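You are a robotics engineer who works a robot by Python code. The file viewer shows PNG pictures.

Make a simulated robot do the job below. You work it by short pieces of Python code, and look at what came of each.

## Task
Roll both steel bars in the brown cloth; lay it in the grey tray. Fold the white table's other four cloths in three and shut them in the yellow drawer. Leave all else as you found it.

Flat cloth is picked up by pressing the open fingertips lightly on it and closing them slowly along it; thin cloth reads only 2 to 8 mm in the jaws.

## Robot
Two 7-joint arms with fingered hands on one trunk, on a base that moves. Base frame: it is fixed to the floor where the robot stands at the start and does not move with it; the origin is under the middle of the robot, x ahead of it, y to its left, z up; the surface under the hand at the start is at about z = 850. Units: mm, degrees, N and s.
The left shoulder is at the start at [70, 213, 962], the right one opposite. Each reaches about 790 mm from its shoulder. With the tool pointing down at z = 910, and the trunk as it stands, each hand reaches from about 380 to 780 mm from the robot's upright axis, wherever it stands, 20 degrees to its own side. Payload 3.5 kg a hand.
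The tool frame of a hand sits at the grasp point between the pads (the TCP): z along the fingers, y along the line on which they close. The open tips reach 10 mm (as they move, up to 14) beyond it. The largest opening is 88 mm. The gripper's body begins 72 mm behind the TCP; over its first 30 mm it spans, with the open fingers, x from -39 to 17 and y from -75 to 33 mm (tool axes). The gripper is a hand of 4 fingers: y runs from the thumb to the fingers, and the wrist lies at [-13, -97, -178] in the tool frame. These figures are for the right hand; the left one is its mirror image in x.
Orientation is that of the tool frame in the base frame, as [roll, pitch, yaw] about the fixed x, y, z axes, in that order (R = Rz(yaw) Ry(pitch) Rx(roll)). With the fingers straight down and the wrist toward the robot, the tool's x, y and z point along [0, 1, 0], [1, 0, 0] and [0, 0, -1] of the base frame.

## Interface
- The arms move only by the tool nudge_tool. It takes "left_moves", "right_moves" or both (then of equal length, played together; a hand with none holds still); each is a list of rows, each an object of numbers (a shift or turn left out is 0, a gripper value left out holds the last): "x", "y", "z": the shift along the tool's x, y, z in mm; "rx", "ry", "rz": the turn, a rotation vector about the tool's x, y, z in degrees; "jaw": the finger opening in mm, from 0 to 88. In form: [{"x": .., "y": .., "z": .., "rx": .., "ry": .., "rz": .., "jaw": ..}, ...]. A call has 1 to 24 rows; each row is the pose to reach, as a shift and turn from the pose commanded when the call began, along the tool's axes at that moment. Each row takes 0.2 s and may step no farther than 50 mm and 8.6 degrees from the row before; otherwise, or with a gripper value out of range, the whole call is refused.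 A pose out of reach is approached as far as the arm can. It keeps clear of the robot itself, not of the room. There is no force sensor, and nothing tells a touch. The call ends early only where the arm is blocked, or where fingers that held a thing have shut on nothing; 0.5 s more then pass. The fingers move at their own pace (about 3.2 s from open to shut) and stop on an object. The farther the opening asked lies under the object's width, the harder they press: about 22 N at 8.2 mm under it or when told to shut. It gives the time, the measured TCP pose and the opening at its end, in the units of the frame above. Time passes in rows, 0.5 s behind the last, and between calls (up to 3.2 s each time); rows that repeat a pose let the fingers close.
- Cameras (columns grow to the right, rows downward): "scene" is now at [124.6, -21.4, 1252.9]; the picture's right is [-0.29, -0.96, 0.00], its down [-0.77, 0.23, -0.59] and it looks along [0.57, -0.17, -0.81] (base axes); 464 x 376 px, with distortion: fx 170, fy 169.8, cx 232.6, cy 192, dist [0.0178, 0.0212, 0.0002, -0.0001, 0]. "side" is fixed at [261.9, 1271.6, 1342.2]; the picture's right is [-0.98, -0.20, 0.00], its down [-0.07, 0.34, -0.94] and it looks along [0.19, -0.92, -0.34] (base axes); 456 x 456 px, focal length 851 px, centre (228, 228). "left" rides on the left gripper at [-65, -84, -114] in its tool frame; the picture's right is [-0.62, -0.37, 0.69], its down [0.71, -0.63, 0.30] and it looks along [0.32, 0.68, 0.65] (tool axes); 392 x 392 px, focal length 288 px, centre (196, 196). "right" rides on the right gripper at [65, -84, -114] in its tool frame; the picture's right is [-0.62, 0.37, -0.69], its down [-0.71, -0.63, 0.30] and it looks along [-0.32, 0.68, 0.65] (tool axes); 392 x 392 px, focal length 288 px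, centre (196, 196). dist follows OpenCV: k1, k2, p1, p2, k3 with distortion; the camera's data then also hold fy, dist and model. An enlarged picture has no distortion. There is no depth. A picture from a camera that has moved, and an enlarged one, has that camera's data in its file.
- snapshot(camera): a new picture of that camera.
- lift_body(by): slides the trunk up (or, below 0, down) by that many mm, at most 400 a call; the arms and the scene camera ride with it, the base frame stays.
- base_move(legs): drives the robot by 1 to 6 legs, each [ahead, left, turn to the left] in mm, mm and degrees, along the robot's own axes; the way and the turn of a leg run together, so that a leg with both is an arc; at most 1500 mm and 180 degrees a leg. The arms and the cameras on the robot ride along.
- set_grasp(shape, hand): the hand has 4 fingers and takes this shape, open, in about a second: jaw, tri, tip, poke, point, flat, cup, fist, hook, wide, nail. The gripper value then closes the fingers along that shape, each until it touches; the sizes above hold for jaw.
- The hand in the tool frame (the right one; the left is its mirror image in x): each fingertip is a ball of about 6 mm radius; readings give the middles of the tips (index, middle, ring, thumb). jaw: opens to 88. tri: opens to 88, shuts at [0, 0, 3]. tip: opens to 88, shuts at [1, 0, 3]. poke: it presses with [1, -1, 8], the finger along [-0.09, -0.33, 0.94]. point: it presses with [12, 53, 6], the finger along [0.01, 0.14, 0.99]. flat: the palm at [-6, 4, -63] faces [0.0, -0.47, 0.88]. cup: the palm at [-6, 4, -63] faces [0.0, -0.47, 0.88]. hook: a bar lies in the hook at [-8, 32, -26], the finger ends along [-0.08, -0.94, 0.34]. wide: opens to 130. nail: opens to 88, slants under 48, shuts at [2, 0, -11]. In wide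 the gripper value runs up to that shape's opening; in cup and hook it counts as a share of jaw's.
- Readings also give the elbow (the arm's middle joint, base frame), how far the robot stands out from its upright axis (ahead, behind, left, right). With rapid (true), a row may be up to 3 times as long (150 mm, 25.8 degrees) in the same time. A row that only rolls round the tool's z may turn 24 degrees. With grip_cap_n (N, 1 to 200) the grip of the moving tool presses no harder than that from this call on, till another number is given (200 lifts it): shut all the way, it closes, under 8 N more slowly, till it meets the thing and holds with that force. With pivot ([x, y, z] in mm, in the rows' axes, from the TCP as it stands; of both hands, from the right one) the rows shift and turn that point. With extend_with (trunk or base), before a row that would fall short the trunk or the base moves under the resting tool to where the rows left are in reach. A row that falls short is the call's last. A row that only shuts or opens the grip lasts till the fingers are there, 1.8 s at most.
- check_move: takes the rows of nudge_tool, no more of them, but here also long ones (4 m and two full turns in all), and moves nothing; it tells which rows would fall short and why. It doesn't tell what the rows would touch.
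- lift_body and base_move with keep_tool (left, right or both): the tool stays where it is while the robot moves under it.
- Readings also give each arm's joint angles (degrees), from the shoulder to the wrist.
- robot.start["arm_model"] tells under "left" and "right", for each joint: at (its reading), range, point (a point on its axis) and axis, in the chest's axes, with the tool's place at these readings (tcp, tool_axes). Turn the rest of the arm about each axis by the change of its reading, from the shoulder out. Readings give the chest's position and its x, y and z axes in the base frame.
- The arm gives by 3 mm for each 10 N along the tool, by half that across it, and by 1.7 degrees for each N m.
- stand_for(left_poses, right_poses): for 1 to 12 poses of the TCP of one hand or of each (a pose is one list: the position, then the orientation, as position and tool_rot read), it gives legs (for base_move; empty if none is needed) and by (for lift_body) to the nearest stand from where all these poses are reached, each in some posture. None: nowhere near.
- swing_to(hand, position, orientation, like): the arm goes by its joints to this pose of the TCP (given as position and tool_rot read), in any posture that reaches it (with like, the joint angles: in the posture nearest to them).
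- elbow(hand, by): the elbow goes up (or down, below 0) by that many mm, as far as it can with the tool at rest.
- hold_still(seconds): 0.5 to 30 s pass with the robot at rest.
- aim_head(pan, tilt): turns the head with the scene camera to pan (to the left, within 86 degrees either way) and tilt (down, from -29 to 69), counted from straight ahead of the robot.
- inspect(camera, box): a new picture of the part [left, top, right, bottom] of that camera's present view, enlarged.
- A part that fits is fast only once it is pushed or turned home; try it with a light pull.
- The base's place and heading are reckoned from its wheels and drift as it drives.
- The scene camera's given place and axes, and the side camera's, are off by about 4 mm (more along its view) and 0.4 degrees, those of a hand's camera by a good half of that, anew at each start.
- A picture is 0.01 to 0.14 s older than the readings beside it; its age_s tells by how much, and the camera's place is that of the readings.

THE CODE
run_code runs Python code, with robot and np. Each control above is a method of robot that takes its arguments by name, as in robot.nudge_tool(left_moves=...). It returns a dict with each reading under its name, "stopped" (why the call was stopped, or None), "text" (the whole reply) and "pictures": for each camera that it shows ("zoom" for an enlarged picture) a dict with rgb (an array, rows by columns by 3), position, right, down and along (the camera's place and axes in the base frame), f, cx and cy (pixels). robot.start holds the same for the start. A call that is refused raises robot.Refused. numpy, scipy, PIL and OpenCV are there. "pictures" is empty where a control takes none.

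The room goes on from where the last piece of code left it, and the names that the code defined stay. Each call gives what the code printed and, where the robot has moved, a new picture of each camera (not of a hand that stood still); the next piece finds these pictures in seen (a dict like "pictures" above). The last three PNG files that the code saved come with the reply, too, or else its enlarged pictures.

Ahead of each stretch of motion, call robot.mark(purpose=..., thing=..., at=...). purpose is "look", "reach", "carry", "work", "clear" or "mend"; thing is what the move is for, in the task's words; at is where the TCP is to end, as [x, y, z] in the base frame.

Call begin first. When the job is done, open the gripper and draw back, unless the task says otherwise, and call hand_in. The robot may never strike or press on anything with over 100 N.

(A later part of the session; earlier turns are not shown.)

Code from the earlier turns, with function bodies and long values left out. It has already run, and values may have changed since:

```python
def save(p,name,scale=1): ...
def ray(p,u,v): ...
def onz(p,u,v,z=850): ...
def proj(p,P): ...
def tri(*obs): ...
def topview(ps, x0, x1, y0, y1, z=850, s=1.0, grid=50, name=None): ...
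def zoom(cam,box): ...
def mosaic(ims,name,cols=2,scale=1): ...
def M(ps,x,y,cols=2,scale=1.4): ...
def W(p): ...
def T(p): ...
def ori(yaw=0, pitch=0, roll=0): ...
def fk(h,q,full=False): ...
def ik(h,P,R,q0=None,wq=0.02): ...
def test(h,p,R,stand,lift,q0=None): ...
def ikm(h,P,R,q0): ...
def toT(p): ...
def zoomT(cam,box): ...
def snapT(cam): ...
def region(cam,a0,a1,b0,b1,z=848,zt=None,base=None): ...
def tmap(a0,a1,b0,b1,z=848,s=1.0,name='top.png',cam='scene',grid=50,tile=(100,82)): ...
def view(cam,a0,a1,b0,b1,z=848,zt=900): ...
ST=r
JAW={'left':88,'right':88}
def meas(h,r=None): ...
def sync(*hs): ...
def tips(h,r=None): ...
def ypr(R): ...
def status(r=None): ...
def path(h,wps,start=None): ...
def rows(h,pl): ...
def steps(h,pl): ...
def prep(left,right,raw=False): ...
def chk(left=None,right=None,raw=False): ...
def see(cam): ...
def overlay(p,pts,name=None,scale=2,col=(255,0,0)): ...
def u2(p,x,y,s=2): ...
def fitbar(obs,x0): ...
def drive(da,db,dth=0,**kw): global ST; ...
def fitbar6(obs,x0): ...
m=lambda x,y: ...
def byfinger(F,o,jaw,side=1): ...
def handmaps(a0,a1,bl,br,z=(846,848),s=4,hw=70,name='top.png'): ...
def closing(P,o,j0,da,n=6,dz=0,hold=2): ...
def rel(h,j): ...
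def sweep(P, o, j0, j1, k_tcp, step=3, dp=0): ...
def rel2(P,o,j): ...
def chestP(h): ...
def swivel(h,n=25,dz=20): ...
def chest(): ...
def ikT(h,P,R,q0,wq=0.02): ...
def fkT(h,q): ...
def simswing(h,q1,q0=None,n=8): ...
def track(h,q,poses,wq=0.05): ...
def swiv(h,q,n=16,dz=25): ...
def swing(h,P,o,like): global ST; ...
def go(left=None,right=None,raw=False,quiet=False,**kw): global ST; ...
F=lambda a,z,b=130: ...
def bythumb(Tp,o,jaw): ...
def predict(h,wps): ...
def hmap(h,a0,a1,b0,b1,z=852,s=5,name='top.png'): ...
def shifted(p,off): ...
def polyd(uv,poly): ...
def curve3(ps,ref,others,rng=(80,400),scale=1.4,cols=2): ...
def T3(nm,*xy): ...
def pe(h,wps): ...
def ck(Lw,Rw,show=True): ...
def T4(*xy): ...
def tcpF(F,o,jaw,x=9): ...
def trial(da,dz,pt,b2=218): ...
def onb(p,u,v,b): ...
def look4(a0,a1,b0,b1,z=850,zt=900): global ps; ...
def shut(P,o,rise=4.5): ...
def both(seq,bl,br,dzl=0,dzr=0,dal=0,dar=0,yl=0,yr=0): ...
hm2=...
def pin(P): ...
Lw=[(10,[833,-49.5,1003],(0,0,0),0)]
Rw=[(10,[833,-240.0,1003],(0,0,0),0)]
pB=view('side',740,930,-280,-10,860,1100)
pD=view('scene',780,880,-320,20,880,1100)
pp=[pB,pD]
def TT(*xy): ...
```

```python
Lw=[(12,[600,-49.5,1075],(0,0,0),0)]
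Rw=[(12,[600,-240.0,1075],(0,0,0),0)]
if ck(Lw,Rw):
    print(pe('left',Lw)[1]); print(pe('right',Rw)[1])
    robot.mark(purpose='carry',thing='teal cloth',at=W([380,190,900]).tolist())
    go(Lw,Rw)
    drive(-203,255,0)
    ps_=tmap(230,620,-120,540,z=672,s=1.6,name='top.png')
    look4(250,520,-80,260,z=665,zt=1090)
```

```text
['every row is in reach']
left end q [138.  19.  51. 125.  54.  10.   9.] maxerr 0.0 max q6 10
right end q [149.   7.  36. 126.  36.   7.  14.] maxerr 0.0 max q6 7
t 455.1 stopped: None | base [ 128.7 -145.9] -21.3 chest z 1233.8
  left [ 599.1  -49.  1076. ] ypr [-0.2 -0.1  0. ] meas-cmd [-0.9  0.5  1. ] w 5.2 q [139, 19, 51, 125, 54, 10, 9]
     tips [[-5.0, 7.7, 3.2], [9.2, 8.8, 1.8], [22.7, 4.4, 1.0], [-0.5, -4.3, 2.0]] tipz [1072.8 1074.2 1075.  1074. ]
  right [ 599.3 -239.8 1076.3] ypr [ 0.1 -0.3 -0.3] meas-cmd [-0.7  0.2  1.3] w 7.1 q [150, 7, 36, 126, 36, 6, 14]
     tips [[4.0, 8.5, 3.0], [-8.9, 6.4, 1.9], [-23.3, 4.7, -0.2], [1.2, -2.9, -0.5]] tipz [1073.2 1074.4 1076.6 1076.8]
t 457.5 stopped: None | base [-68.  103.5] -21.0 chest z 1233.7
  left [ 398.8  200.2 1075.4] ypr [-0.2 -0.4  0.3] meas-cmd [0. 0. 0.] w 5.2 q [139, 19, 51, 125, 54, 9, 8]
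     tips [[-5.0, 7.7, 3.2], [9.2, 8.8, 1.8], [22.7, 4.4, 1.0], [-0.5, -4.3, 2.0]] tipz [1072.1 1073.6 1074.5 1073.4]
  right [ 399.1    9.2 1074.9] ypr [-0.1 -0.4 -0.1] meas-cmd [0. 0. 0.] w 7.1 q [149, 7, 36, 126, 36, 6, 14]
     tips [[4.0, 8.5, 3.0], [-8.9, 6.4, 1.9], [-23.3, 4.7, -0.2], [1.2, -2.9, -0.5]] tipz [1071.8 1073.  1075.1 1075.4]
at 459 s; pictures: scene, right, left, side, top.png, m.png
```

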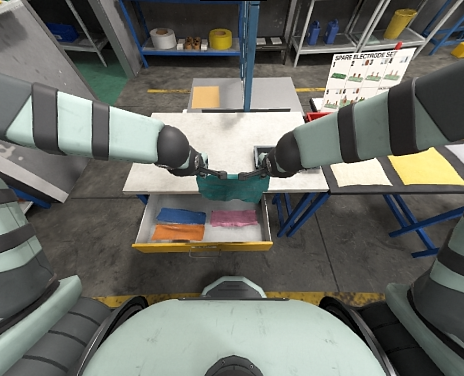

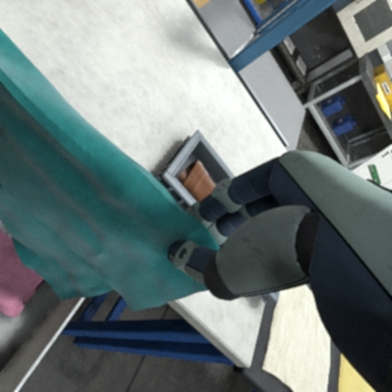

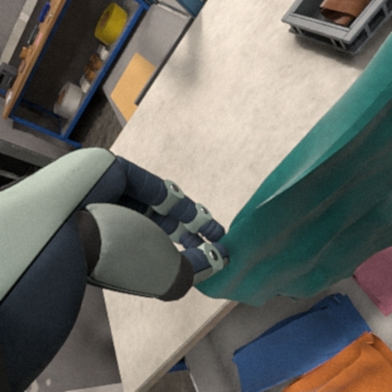

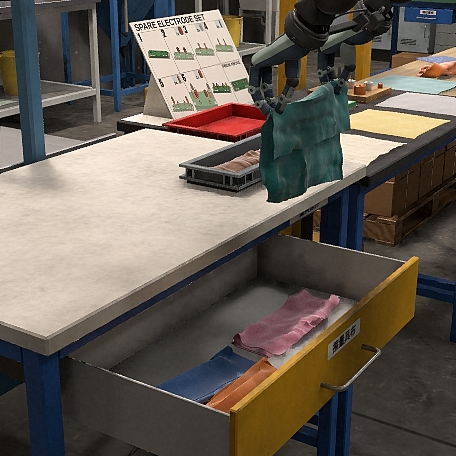

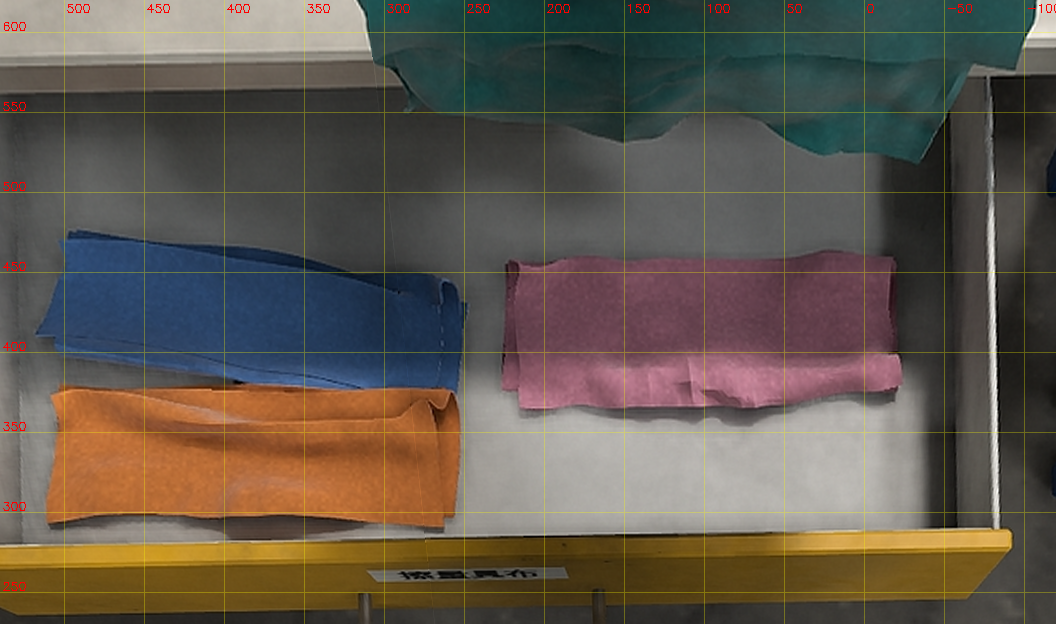

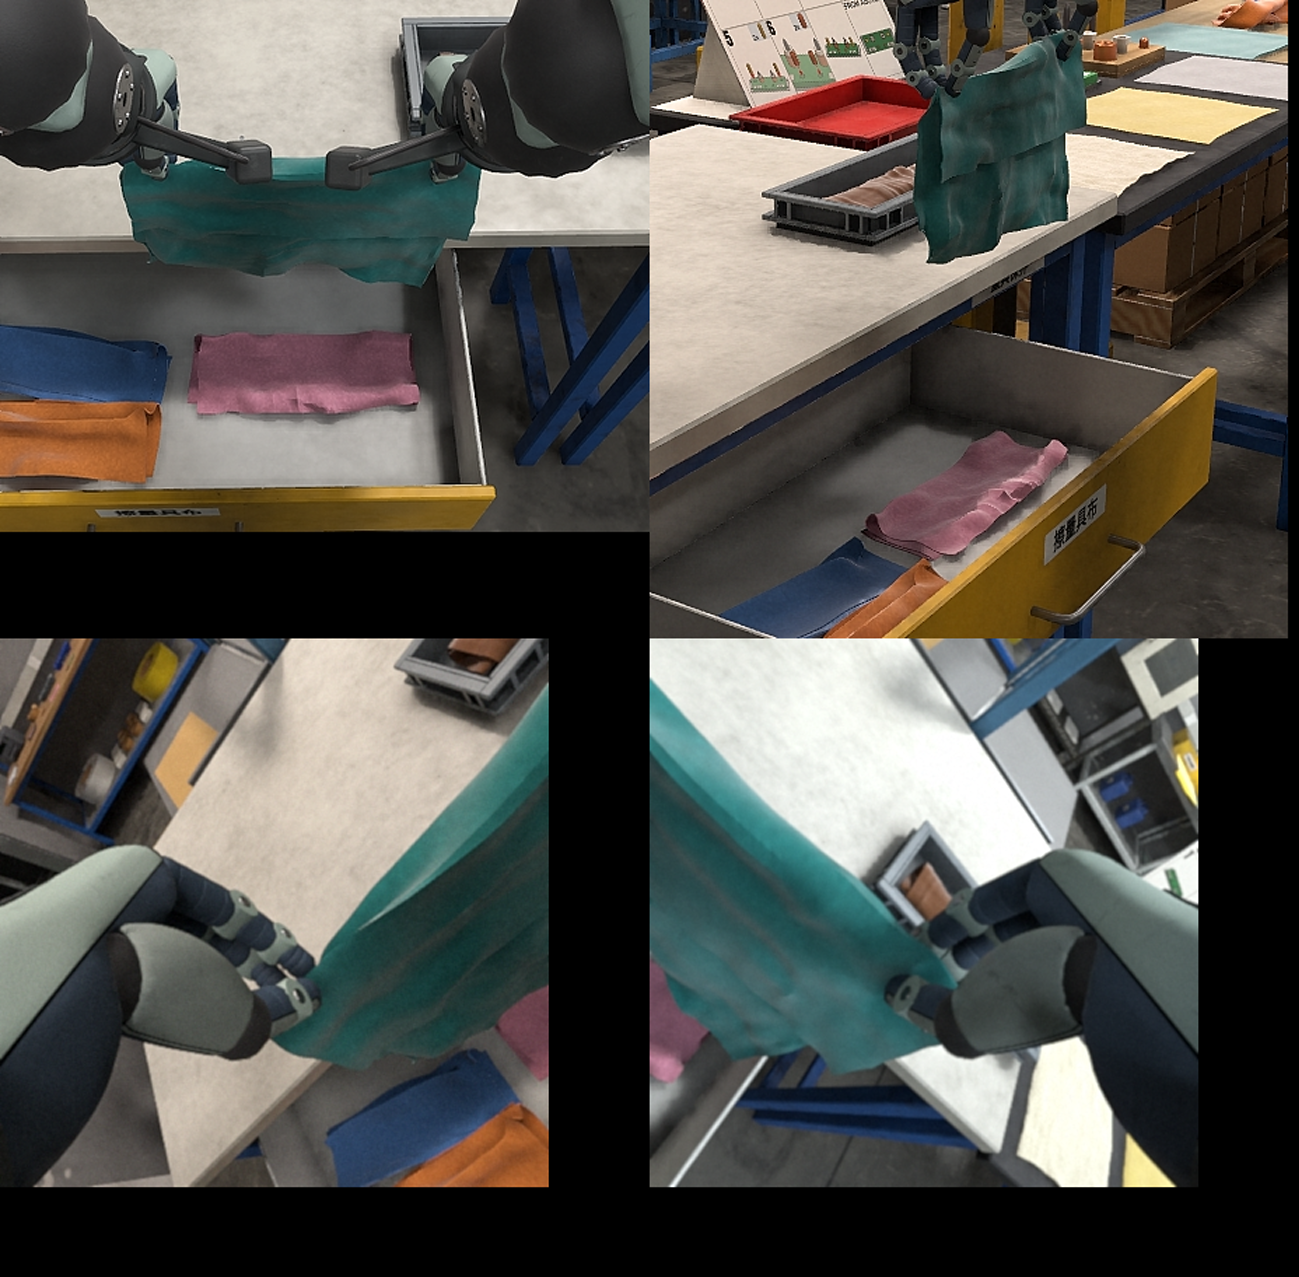

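```python
bl,br=198,7.5
Lw=[(13,[373,bl,828],(0,-3,0),0)]
Rw=[(13,[375,br,838],(0,-3,0),0)]
if ck(Lw,Rw):
    print(pe('left',Lw)[1]); print(pe('right',Rw)[1])
    robot.mark(purpose='carry',thing='teal cloth',at=W([373,bl,828]).tolist())
    go(Lw,Rw)
    look4(250,480,-70,260,z=665,zt=850)
```

```text
['every row is in reach']
left end q [100.   8.  36. 111.  40.  40.   6.] maxerr 0.0 max q6 40
right end q [108.  -4.  24. 113.  31.  36.  16.] maxerr 0.0 max q6 36
t 463.3 stopped: None | base [-68.2 103.9] -21.0 chest z 1234.0
  left [372.2 200.1 828.5] ypr [-0.1 -2.9 -0. ] meas-cmd [-0.8  2.1  0.5] w 5.2 q [100, 8, 36, 111, 41, 41, 6]
     tips [[-5.0, 7.7, 3.2], [9.2, 8.8, 1.8], [22.7, 4.4, 1.0], [-0.5, -4.3, 2.0]] tipz [824.9 826.3 827.3 826.7]
  right [374.2   9.5 839.2] ypr [ 0.1 -3.1 -0.2] meas-cmd [-0.8  2.   1.2] w 7.1 q [109, -5, 23, 113, 30, 36, 17]
     tips [[4.0, 8.5, 3.0], [-8.9, 6.4, 1.9], [-23.3, 4.7, -0.2], [1.2, -2.9, -0.5]] tipz [835.7 837.  839.2 839.9]
at 464 s; pictures: scene, right, left, side, m.png
```

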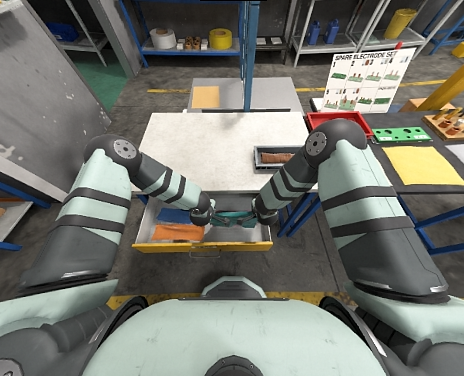

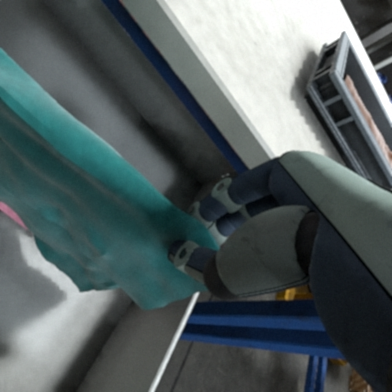

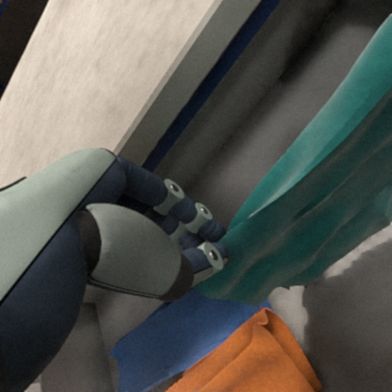

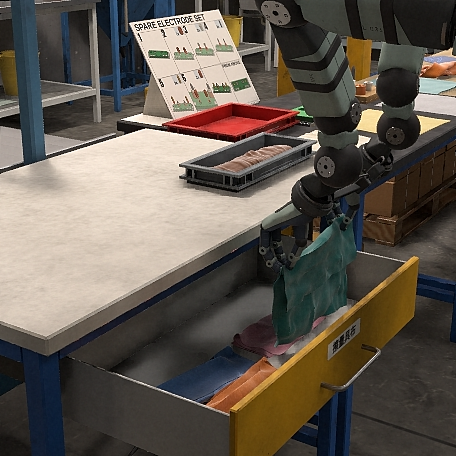

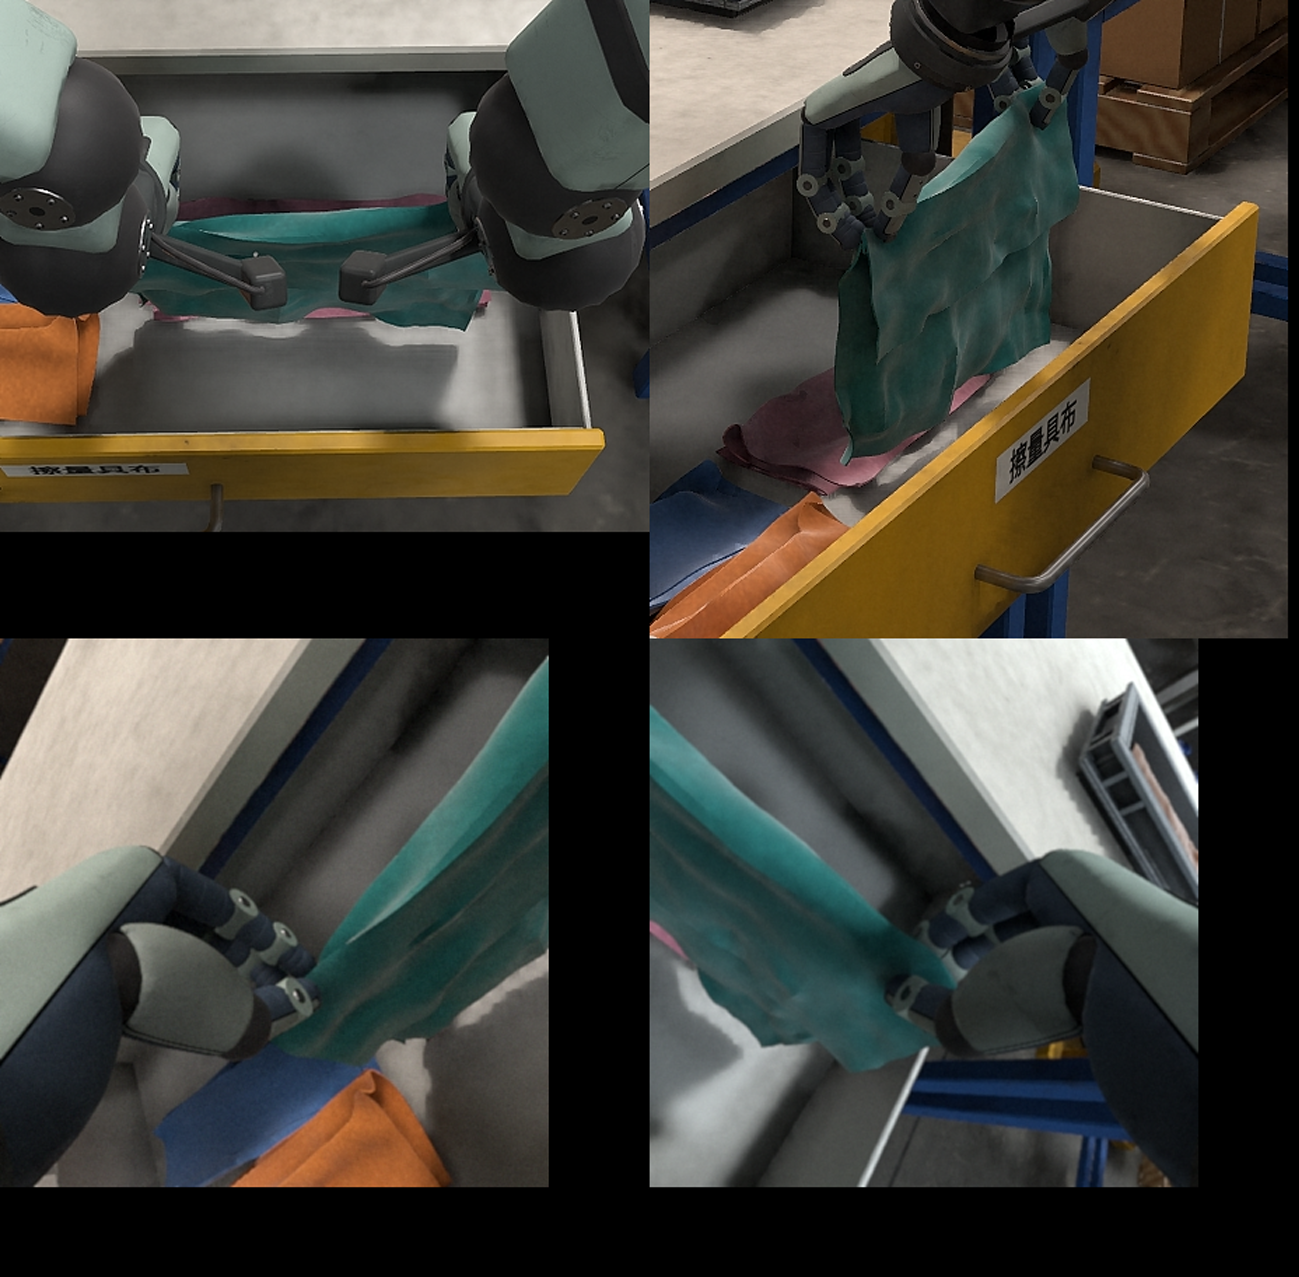

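```python
Lw=[(2,[368,bl,808],(0,-6,0),0),(2,[350,bl,796],(0,-12,0),0),(3,[315,bl,760],(0,-26,0),0)]
Rw=[(2,[371,br,818],(0,-6,0),0),(2,[351,br,806],(0,-12,0),0),(3,[314,br,768],(0,-26,0),0)]
if ck(Lw,Rw):
    print(pe('left',Lw)[1]); print(pe('right',Rw)[1])
    robot.mark(purpose='work',thing='teal cloth',at=W([292,bl,732]).tolist())
    go(Lw,Rw)
    look4(250,480,-70,260,z=665,zt=800)
```

```text
['every row is in reach']
left end q [91.  8. 36. 98. 36. 17. -3.] maxerr 0.0 max q6 39
right end q [ 98.  -2.  21. 101.  22.  13.   7.] maxerr 0.0 max q6 34
t 465.4 stopped: None | base [-68.2 103.9] -21.0 chest z 1234.0
  left [314.1 199.5 760.7] ypr [ -0.  -25.8  -0.2] meas-cmd [-0.9  1.5  0.7] w 5.2 q [92, 8, 35, 99, 35, 17, -3]
     tips [[-5.0, 6.6, 3.2], [9.3, 8.3, 2.7], [22.7, 4.4, 1.0], [-0.5, -4.3, 2.0]] tipz [755.  754.6 757.8 760.8]
  right [313.5   9.6 769. ] ypr [ -0.1 -25.9  -0.2] meas-cmd [-0.5  2.1  1. ] w 7.1 q [99, -3, 22, 102, 23, 14, 8]
     tips [[4.0, 8.5, 3.0], [-8.9, 6.4, 1.9], [-23.3, 4.7, -0.2], [1.2, -2.9, -0.5]] tipz [762.6 764.5 767.2 770.7]
at 466 s; pictures: scene, right, left, side, m.png
```

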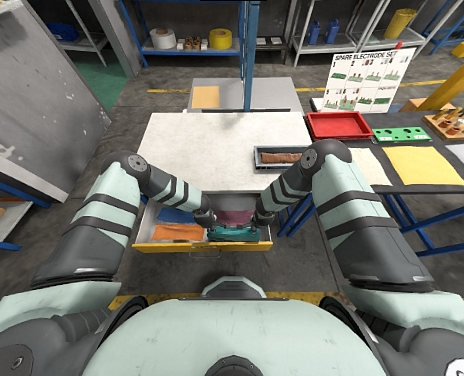

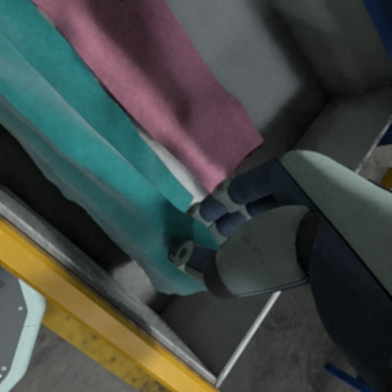

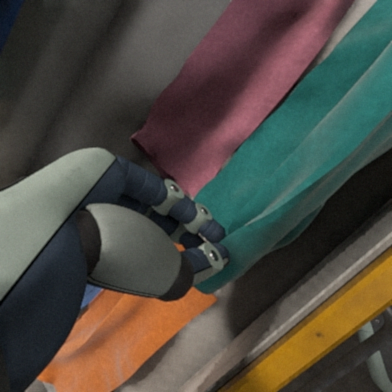

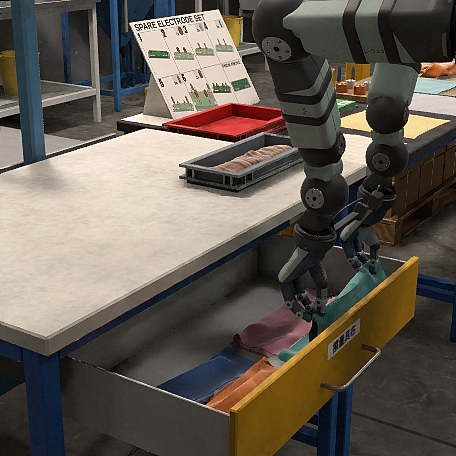

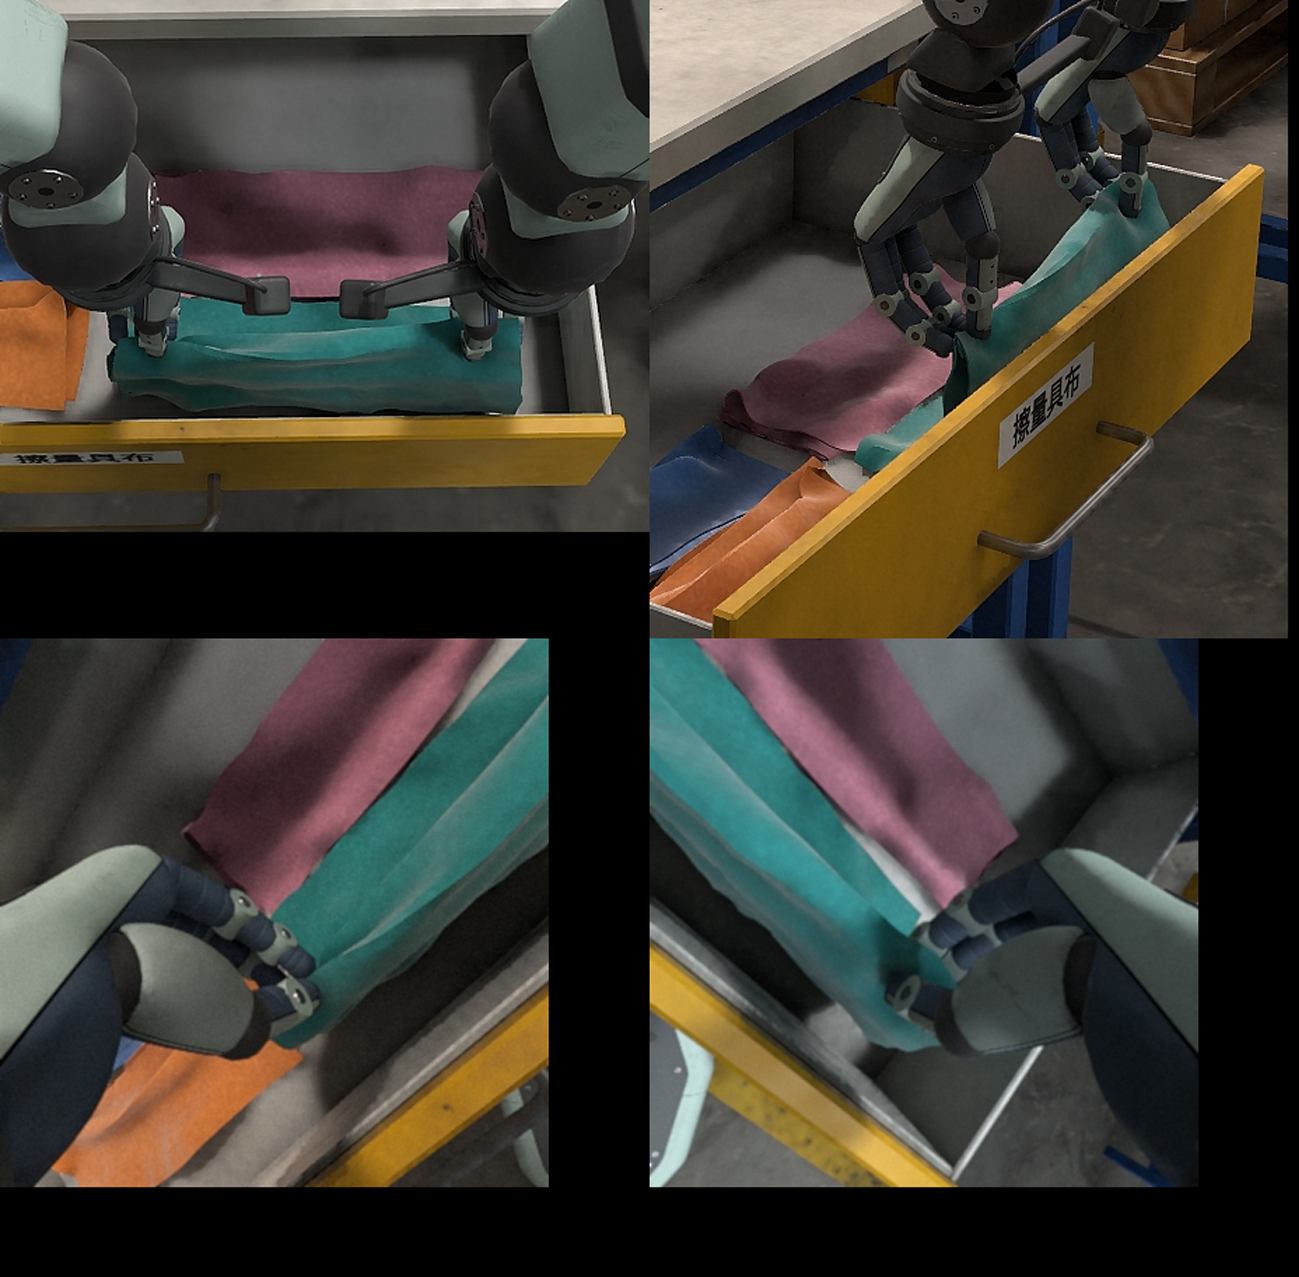

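```python
hm2(240,440,160,45,name='h.png',s=3,hw=100,z=(669,670))
ps_=tmap(250,480,-70,260,z=668,s=3,name='top.png',grid=25)
```

```text
at 467 s; pictures: h.png, top.png
```

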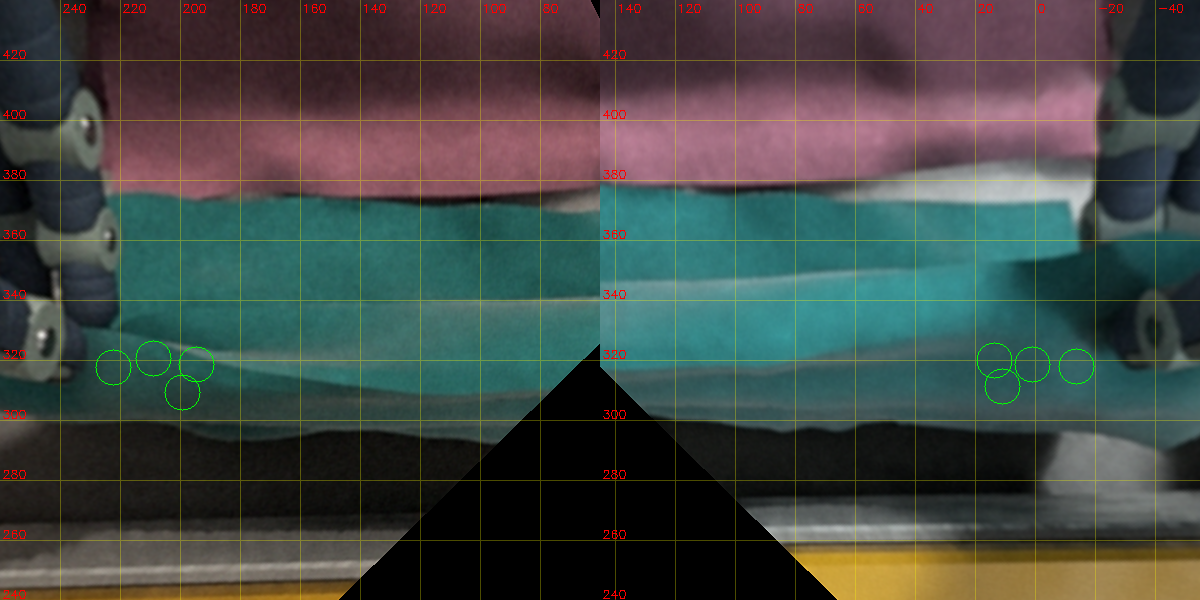

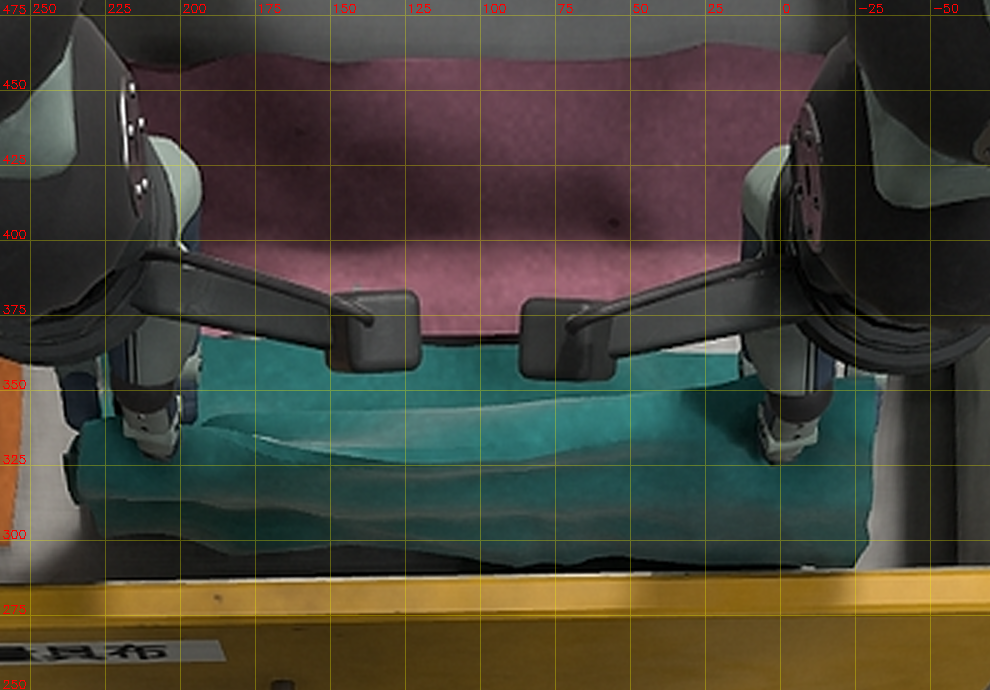

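```python
Lw=[(2,[293,bl,732],(0,-35,0),0),(2,[315,bl,729],(0,-28,0),0),(2,[337,bl,718],(0,-19,0),0),(2,[352,bl,704],(0,-12,0),0),(2,[360,bl,691],(0,-8,0),0)]
Rw=[(2,[289,br,737],(0,-35,0),0),(2,[312,br,733],(0,-28,0),0),(2,[334,br,721],(0,-19,0),0),(2,[349,br,706],(0,-12,0),0),(2,[356,br,692],(0,-8,0),0)]
if ck(Lw,Rw):
    print(pe('left',Lw)[1]); print(pe('right',Rw)[1])
    robot.mark(purpose='work',thing='teal cloth',at=W([360,bl,691]).tolist())
    go(Lw,Rw)
    hm2(240,440,160,45,name='h.png',s=3,hw=100,z=(675,676))
    look4(250,480,-70,260,z=665,zt=780)
```

```text
['every row is in reach']
left end q [78.  3. 29. 85. 25. 36. -6.] maxerr 0.0 max q6 36
right end q [82. -6. 16. 87. 21. 34.  7.] maxerr 0.0 max q6 34
t 469.1 stopped: None | base [-68.2 103.9] -21.0 chest z 1234.2
  left [359.3 198.8 692.2] ypr [ 0.  -7.6  0. ] meas-cmd [-0.7  0.8  1.2] w 5.2 q [79, 3, 29, 86, 25, 37, -6]
     tips [[-4.7, 7.3, 2.9], [9.3, 8.3, 2.7], [22.7, 4.4, 1.0], [-0.5, -4.3, 2.0]] tipz [688.4 688.4 690.6 690.8]
  right [355.    9.  693.3] ypr [-0.2 -7.8 -0. ] meas-cmd [-1.   1.5  1.3] w 6.1 q [82, -6, 17, 88, 22, 35, 7]
     tips [[5.0, 8.8, 2.4], [-8.9, 6.4, 1.9], [-23.5, 4.1, -0.4], [0.9, -2.5, 0.1]] tipz [689.7 690.5 693.1 693.5]
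at 469 s; pictures: scene, right, left, side, h.png, m.png
```

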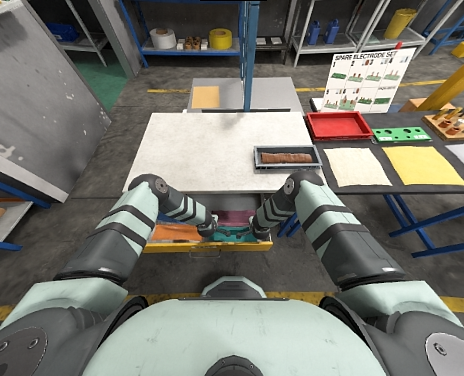

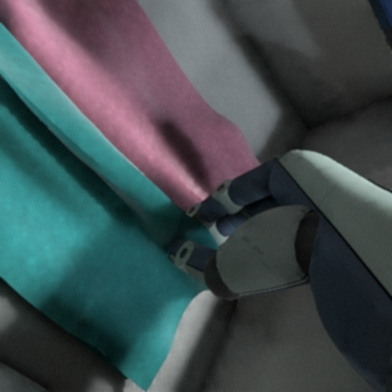

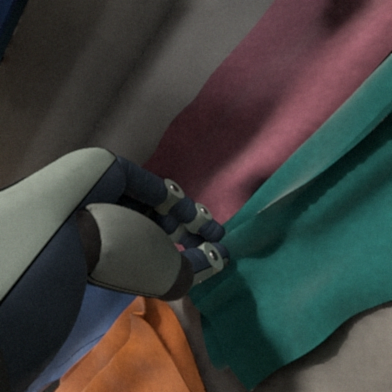

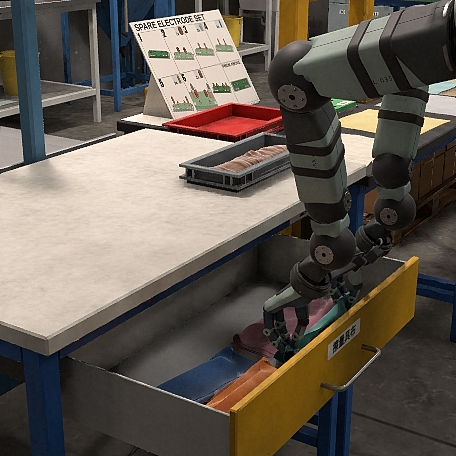

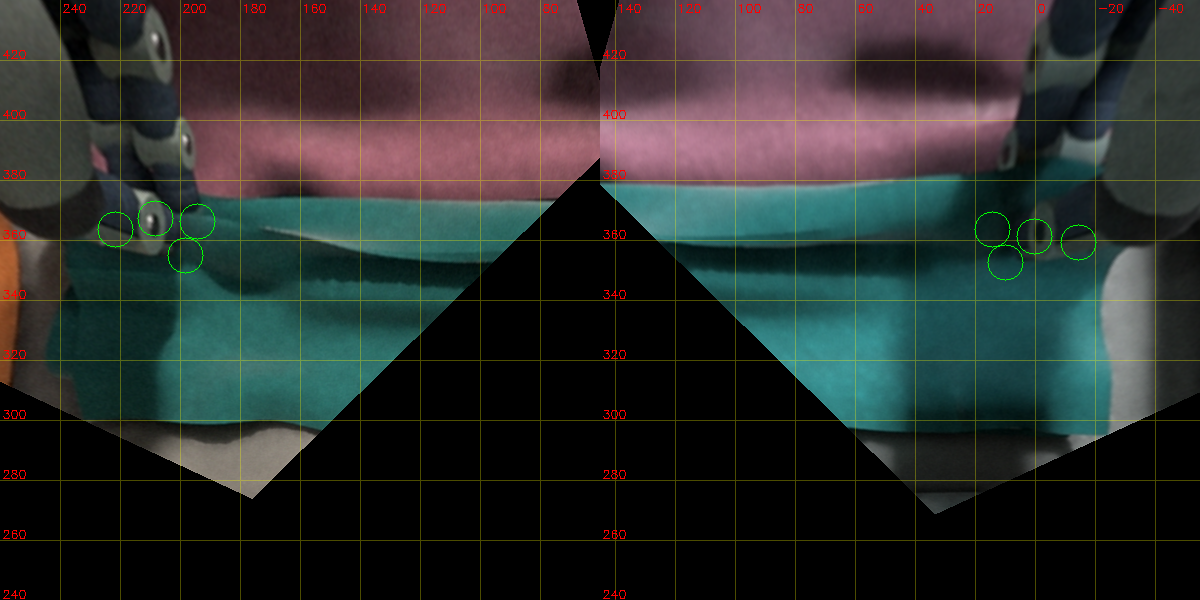

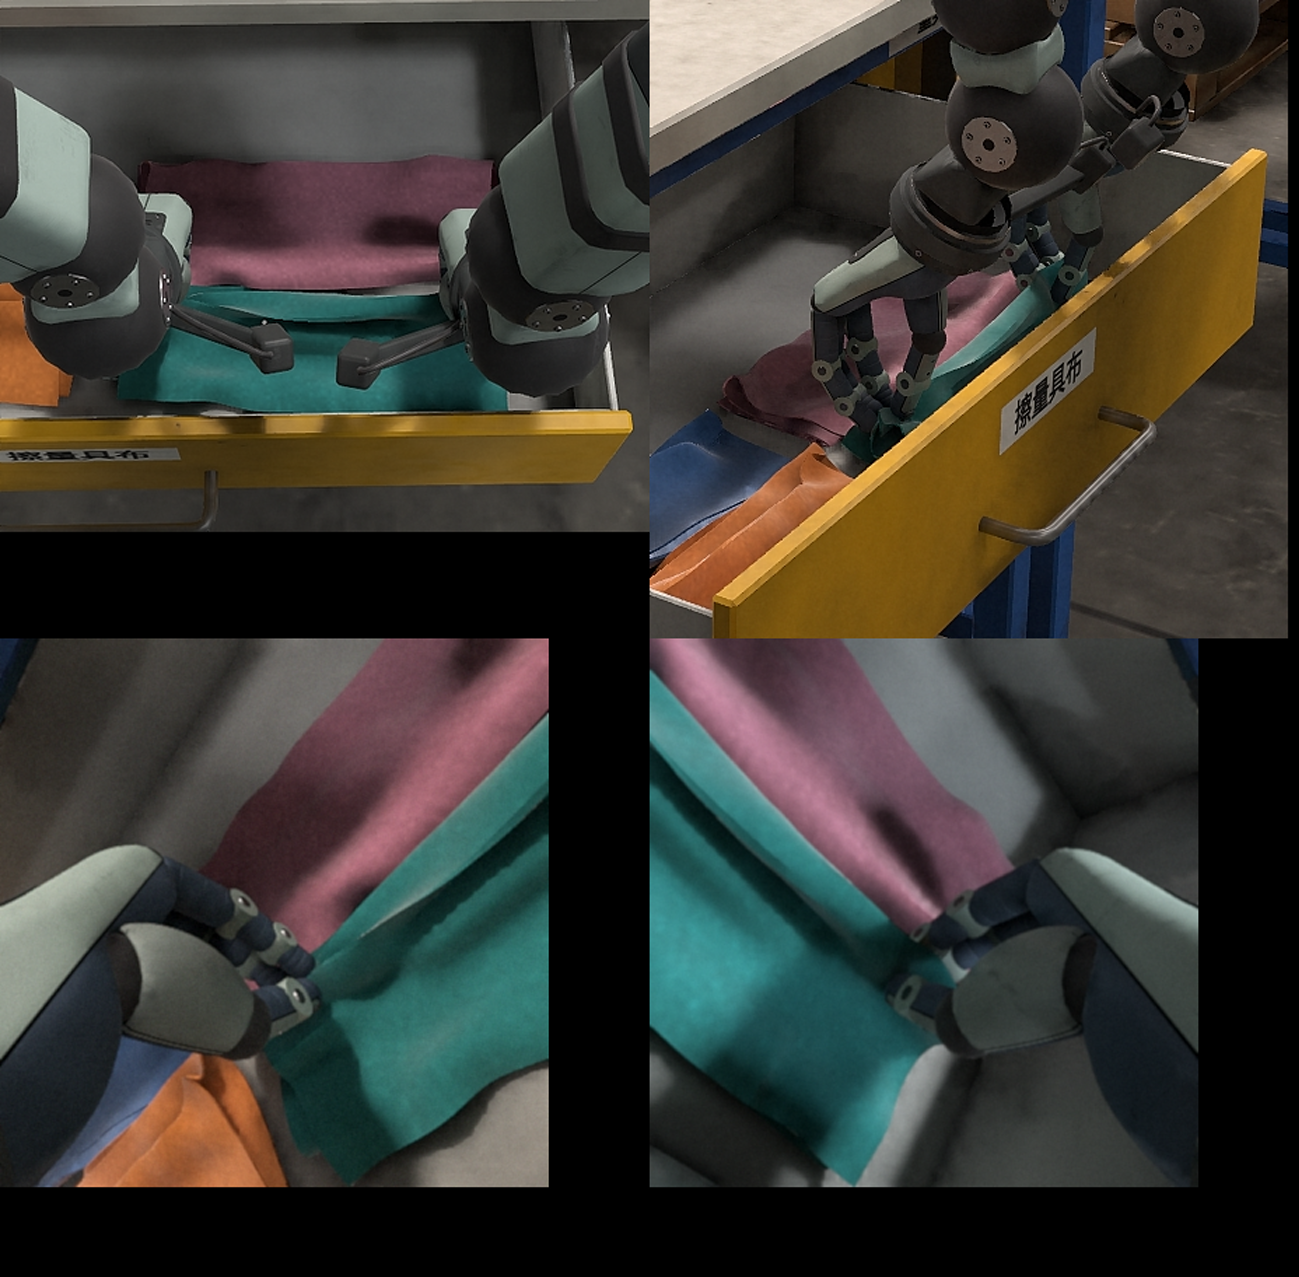

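```python
JAW['left']=5.0; JAW['right']=6.0
Lw=[(4,[369,bl,693],(0,-3,0),(24,)),(2,[378,bl,696],(0,0,0),24),(2,[376,bl,720],(0,2,0),24),(4,[378,bl+10,810],(0,0,0),30)]
Rw=[(4,[365,br,694],(0,-3,0),(24,)),(2,[377,br,697],(0,0,0),24),(2,[375,br,721],(0,2,0),24),(4,[378,br-10,810],(0,0,0),30)]
if ck(Lw,Rw):
    print(pe('left',Lw)[1]); print(pe('right',Rw)[1])
    robot.mark(purpose='clear',thing='teal cloth',at=W([378,bl+10,810]).tolist())
    go(Lw,Rw)
    hm2(240,480,160,45,name='h.png',s=3,hw=100,z=(675,676))
    look4(250,480,-70,260,z=665,zt=780)
```

```text
['every row is in reach']
left end q [ 96.   9.  34. 108.  37.  46.   2.] maxerr 0.0 max q6 49
right end q [102.  -2.  22. 109.  29.  43.  13.] maxerr 0.0 max q6 46
t 472.1 stopped: None | base [-68.2 103.9] -21.0 chest z 1234.9
  left [377.5 209.2 810.9] ypr [-0.   0.1 -0.2] meas-cmd [-0.5  1.2  0.9] w 28.1 q [96, 10, 35, 109, 37, 47, 1]
     tips [[-5.0, 20.8, 3.0], [9.7, 21.2, 3.3], [23.0, 20.9, -0.4], [0.1, -22.3, 2.9]] tipz [808.  807.6 811.3 808. ]
  right [ 3.772e+02 -1.000e-01  8.116e+02] ypr [-0.2 -0.1  0. ] meas-cmd [-0.8  2.4  1.6] w 28.6 q [102, -2, 23, 110, 30, 43, 14]
     tips [[4.5, 20.8, 3.9], [-8.7, 21.1, 3.1], [-22.3, 20.9, 0.7], [0.2, -20.6, 1.2]] tipz [807.7 808.5 810.9 810.4]
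at 472 s; pictures: scene, right, left, side, h.png, m.png
```

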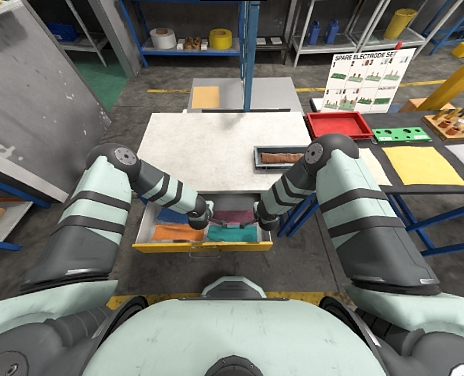

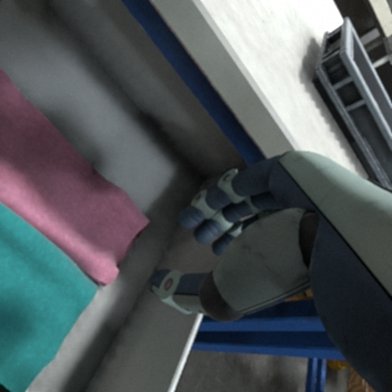

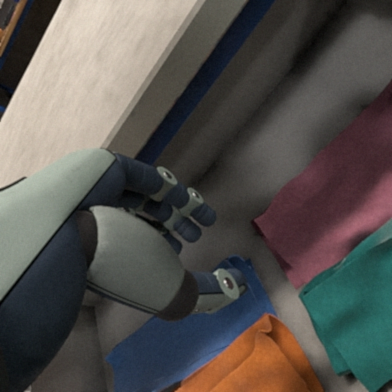

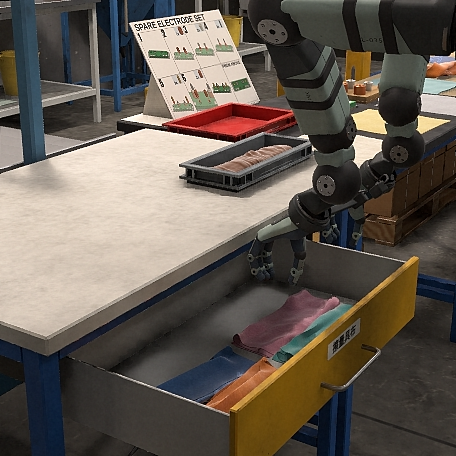

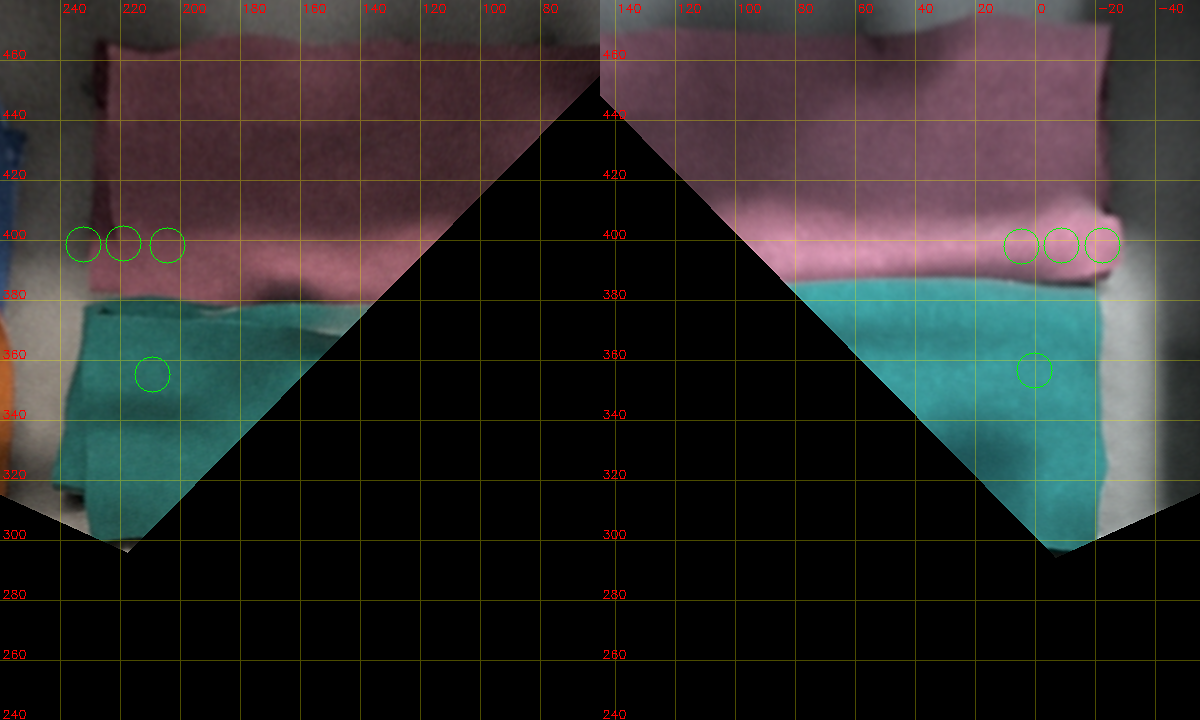

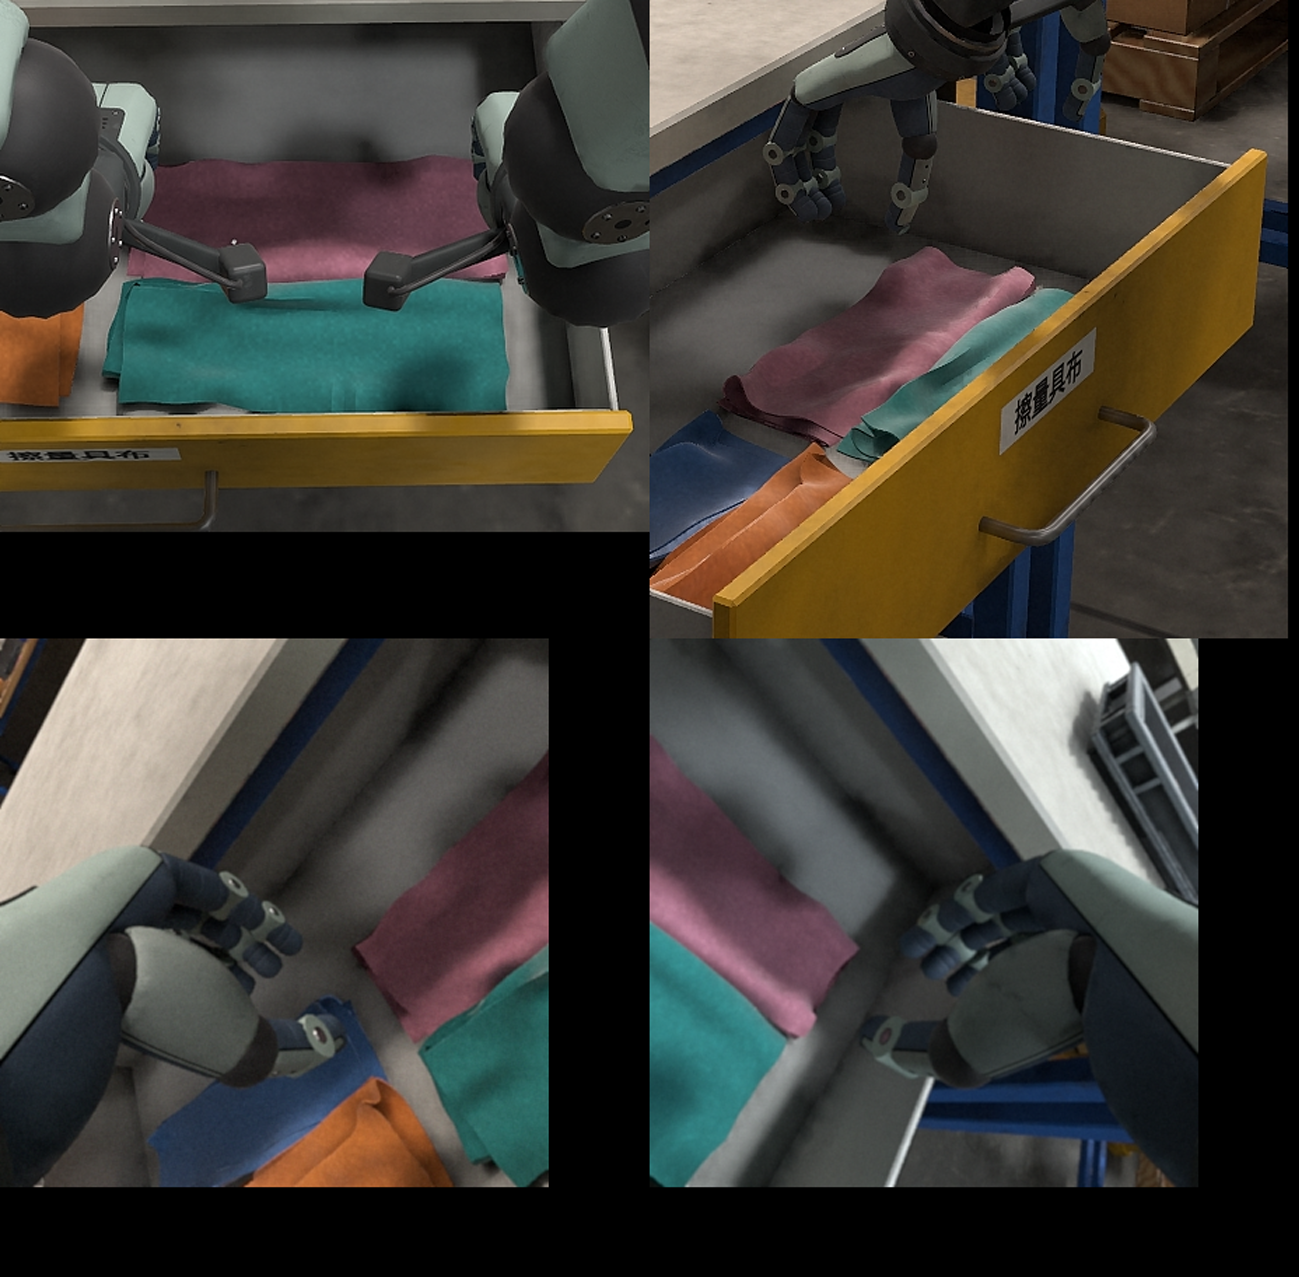

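```python
ps_=tmap(180,520,60,420,z=776,s=2.5,name='top.png',grid=20)
Lw=[(4,[300,240,828],(0,-10,0),20),(4,[216,255,808],(0,-5,0),4),(4,[211,258,745],(0,15,0),0),(14,[480,258,742],(0,45,0),0)]
Rw=[(8,[370,-40,900],(0,0,0),40)]
print(ck(Lw,Rw)); print(pe('left',Lw)[1]); print(pe('left',Lw[:2])[1]); print(pe('left',Lw[:3])[1]); print(pe('right',Rw)[1])
print(robot.start['arm_model']['left'] if False else '')
```

```text
['left hand would fall short: row 9, 10, 11, 12, 13, 14, 15, 16, 17, 18, 19, 20, 21, 22, 23, 24 (row 9: joint 2, 5 at its end (1 is at the shoulder); short by 24.0 mm and 6.0 degrees; another posture of']
False
left end q [ 60. -14.  -2.  57.  53.  73.  48.] maxerr 53.4 max q6 95
left end q [ 85.   4.  33. 133.  75.  66.  50.] maxerr 0.3 max q6 66
left end q [ 67. -21.   6. 112.  82.  70.  84.] maxerr 40.5 max q6 70
right end q [120.   6.  21. 126.  27.  40.  10.] maxerr 0.0 max q6 43
at 472 s; pictures: scene, side, top.png
```

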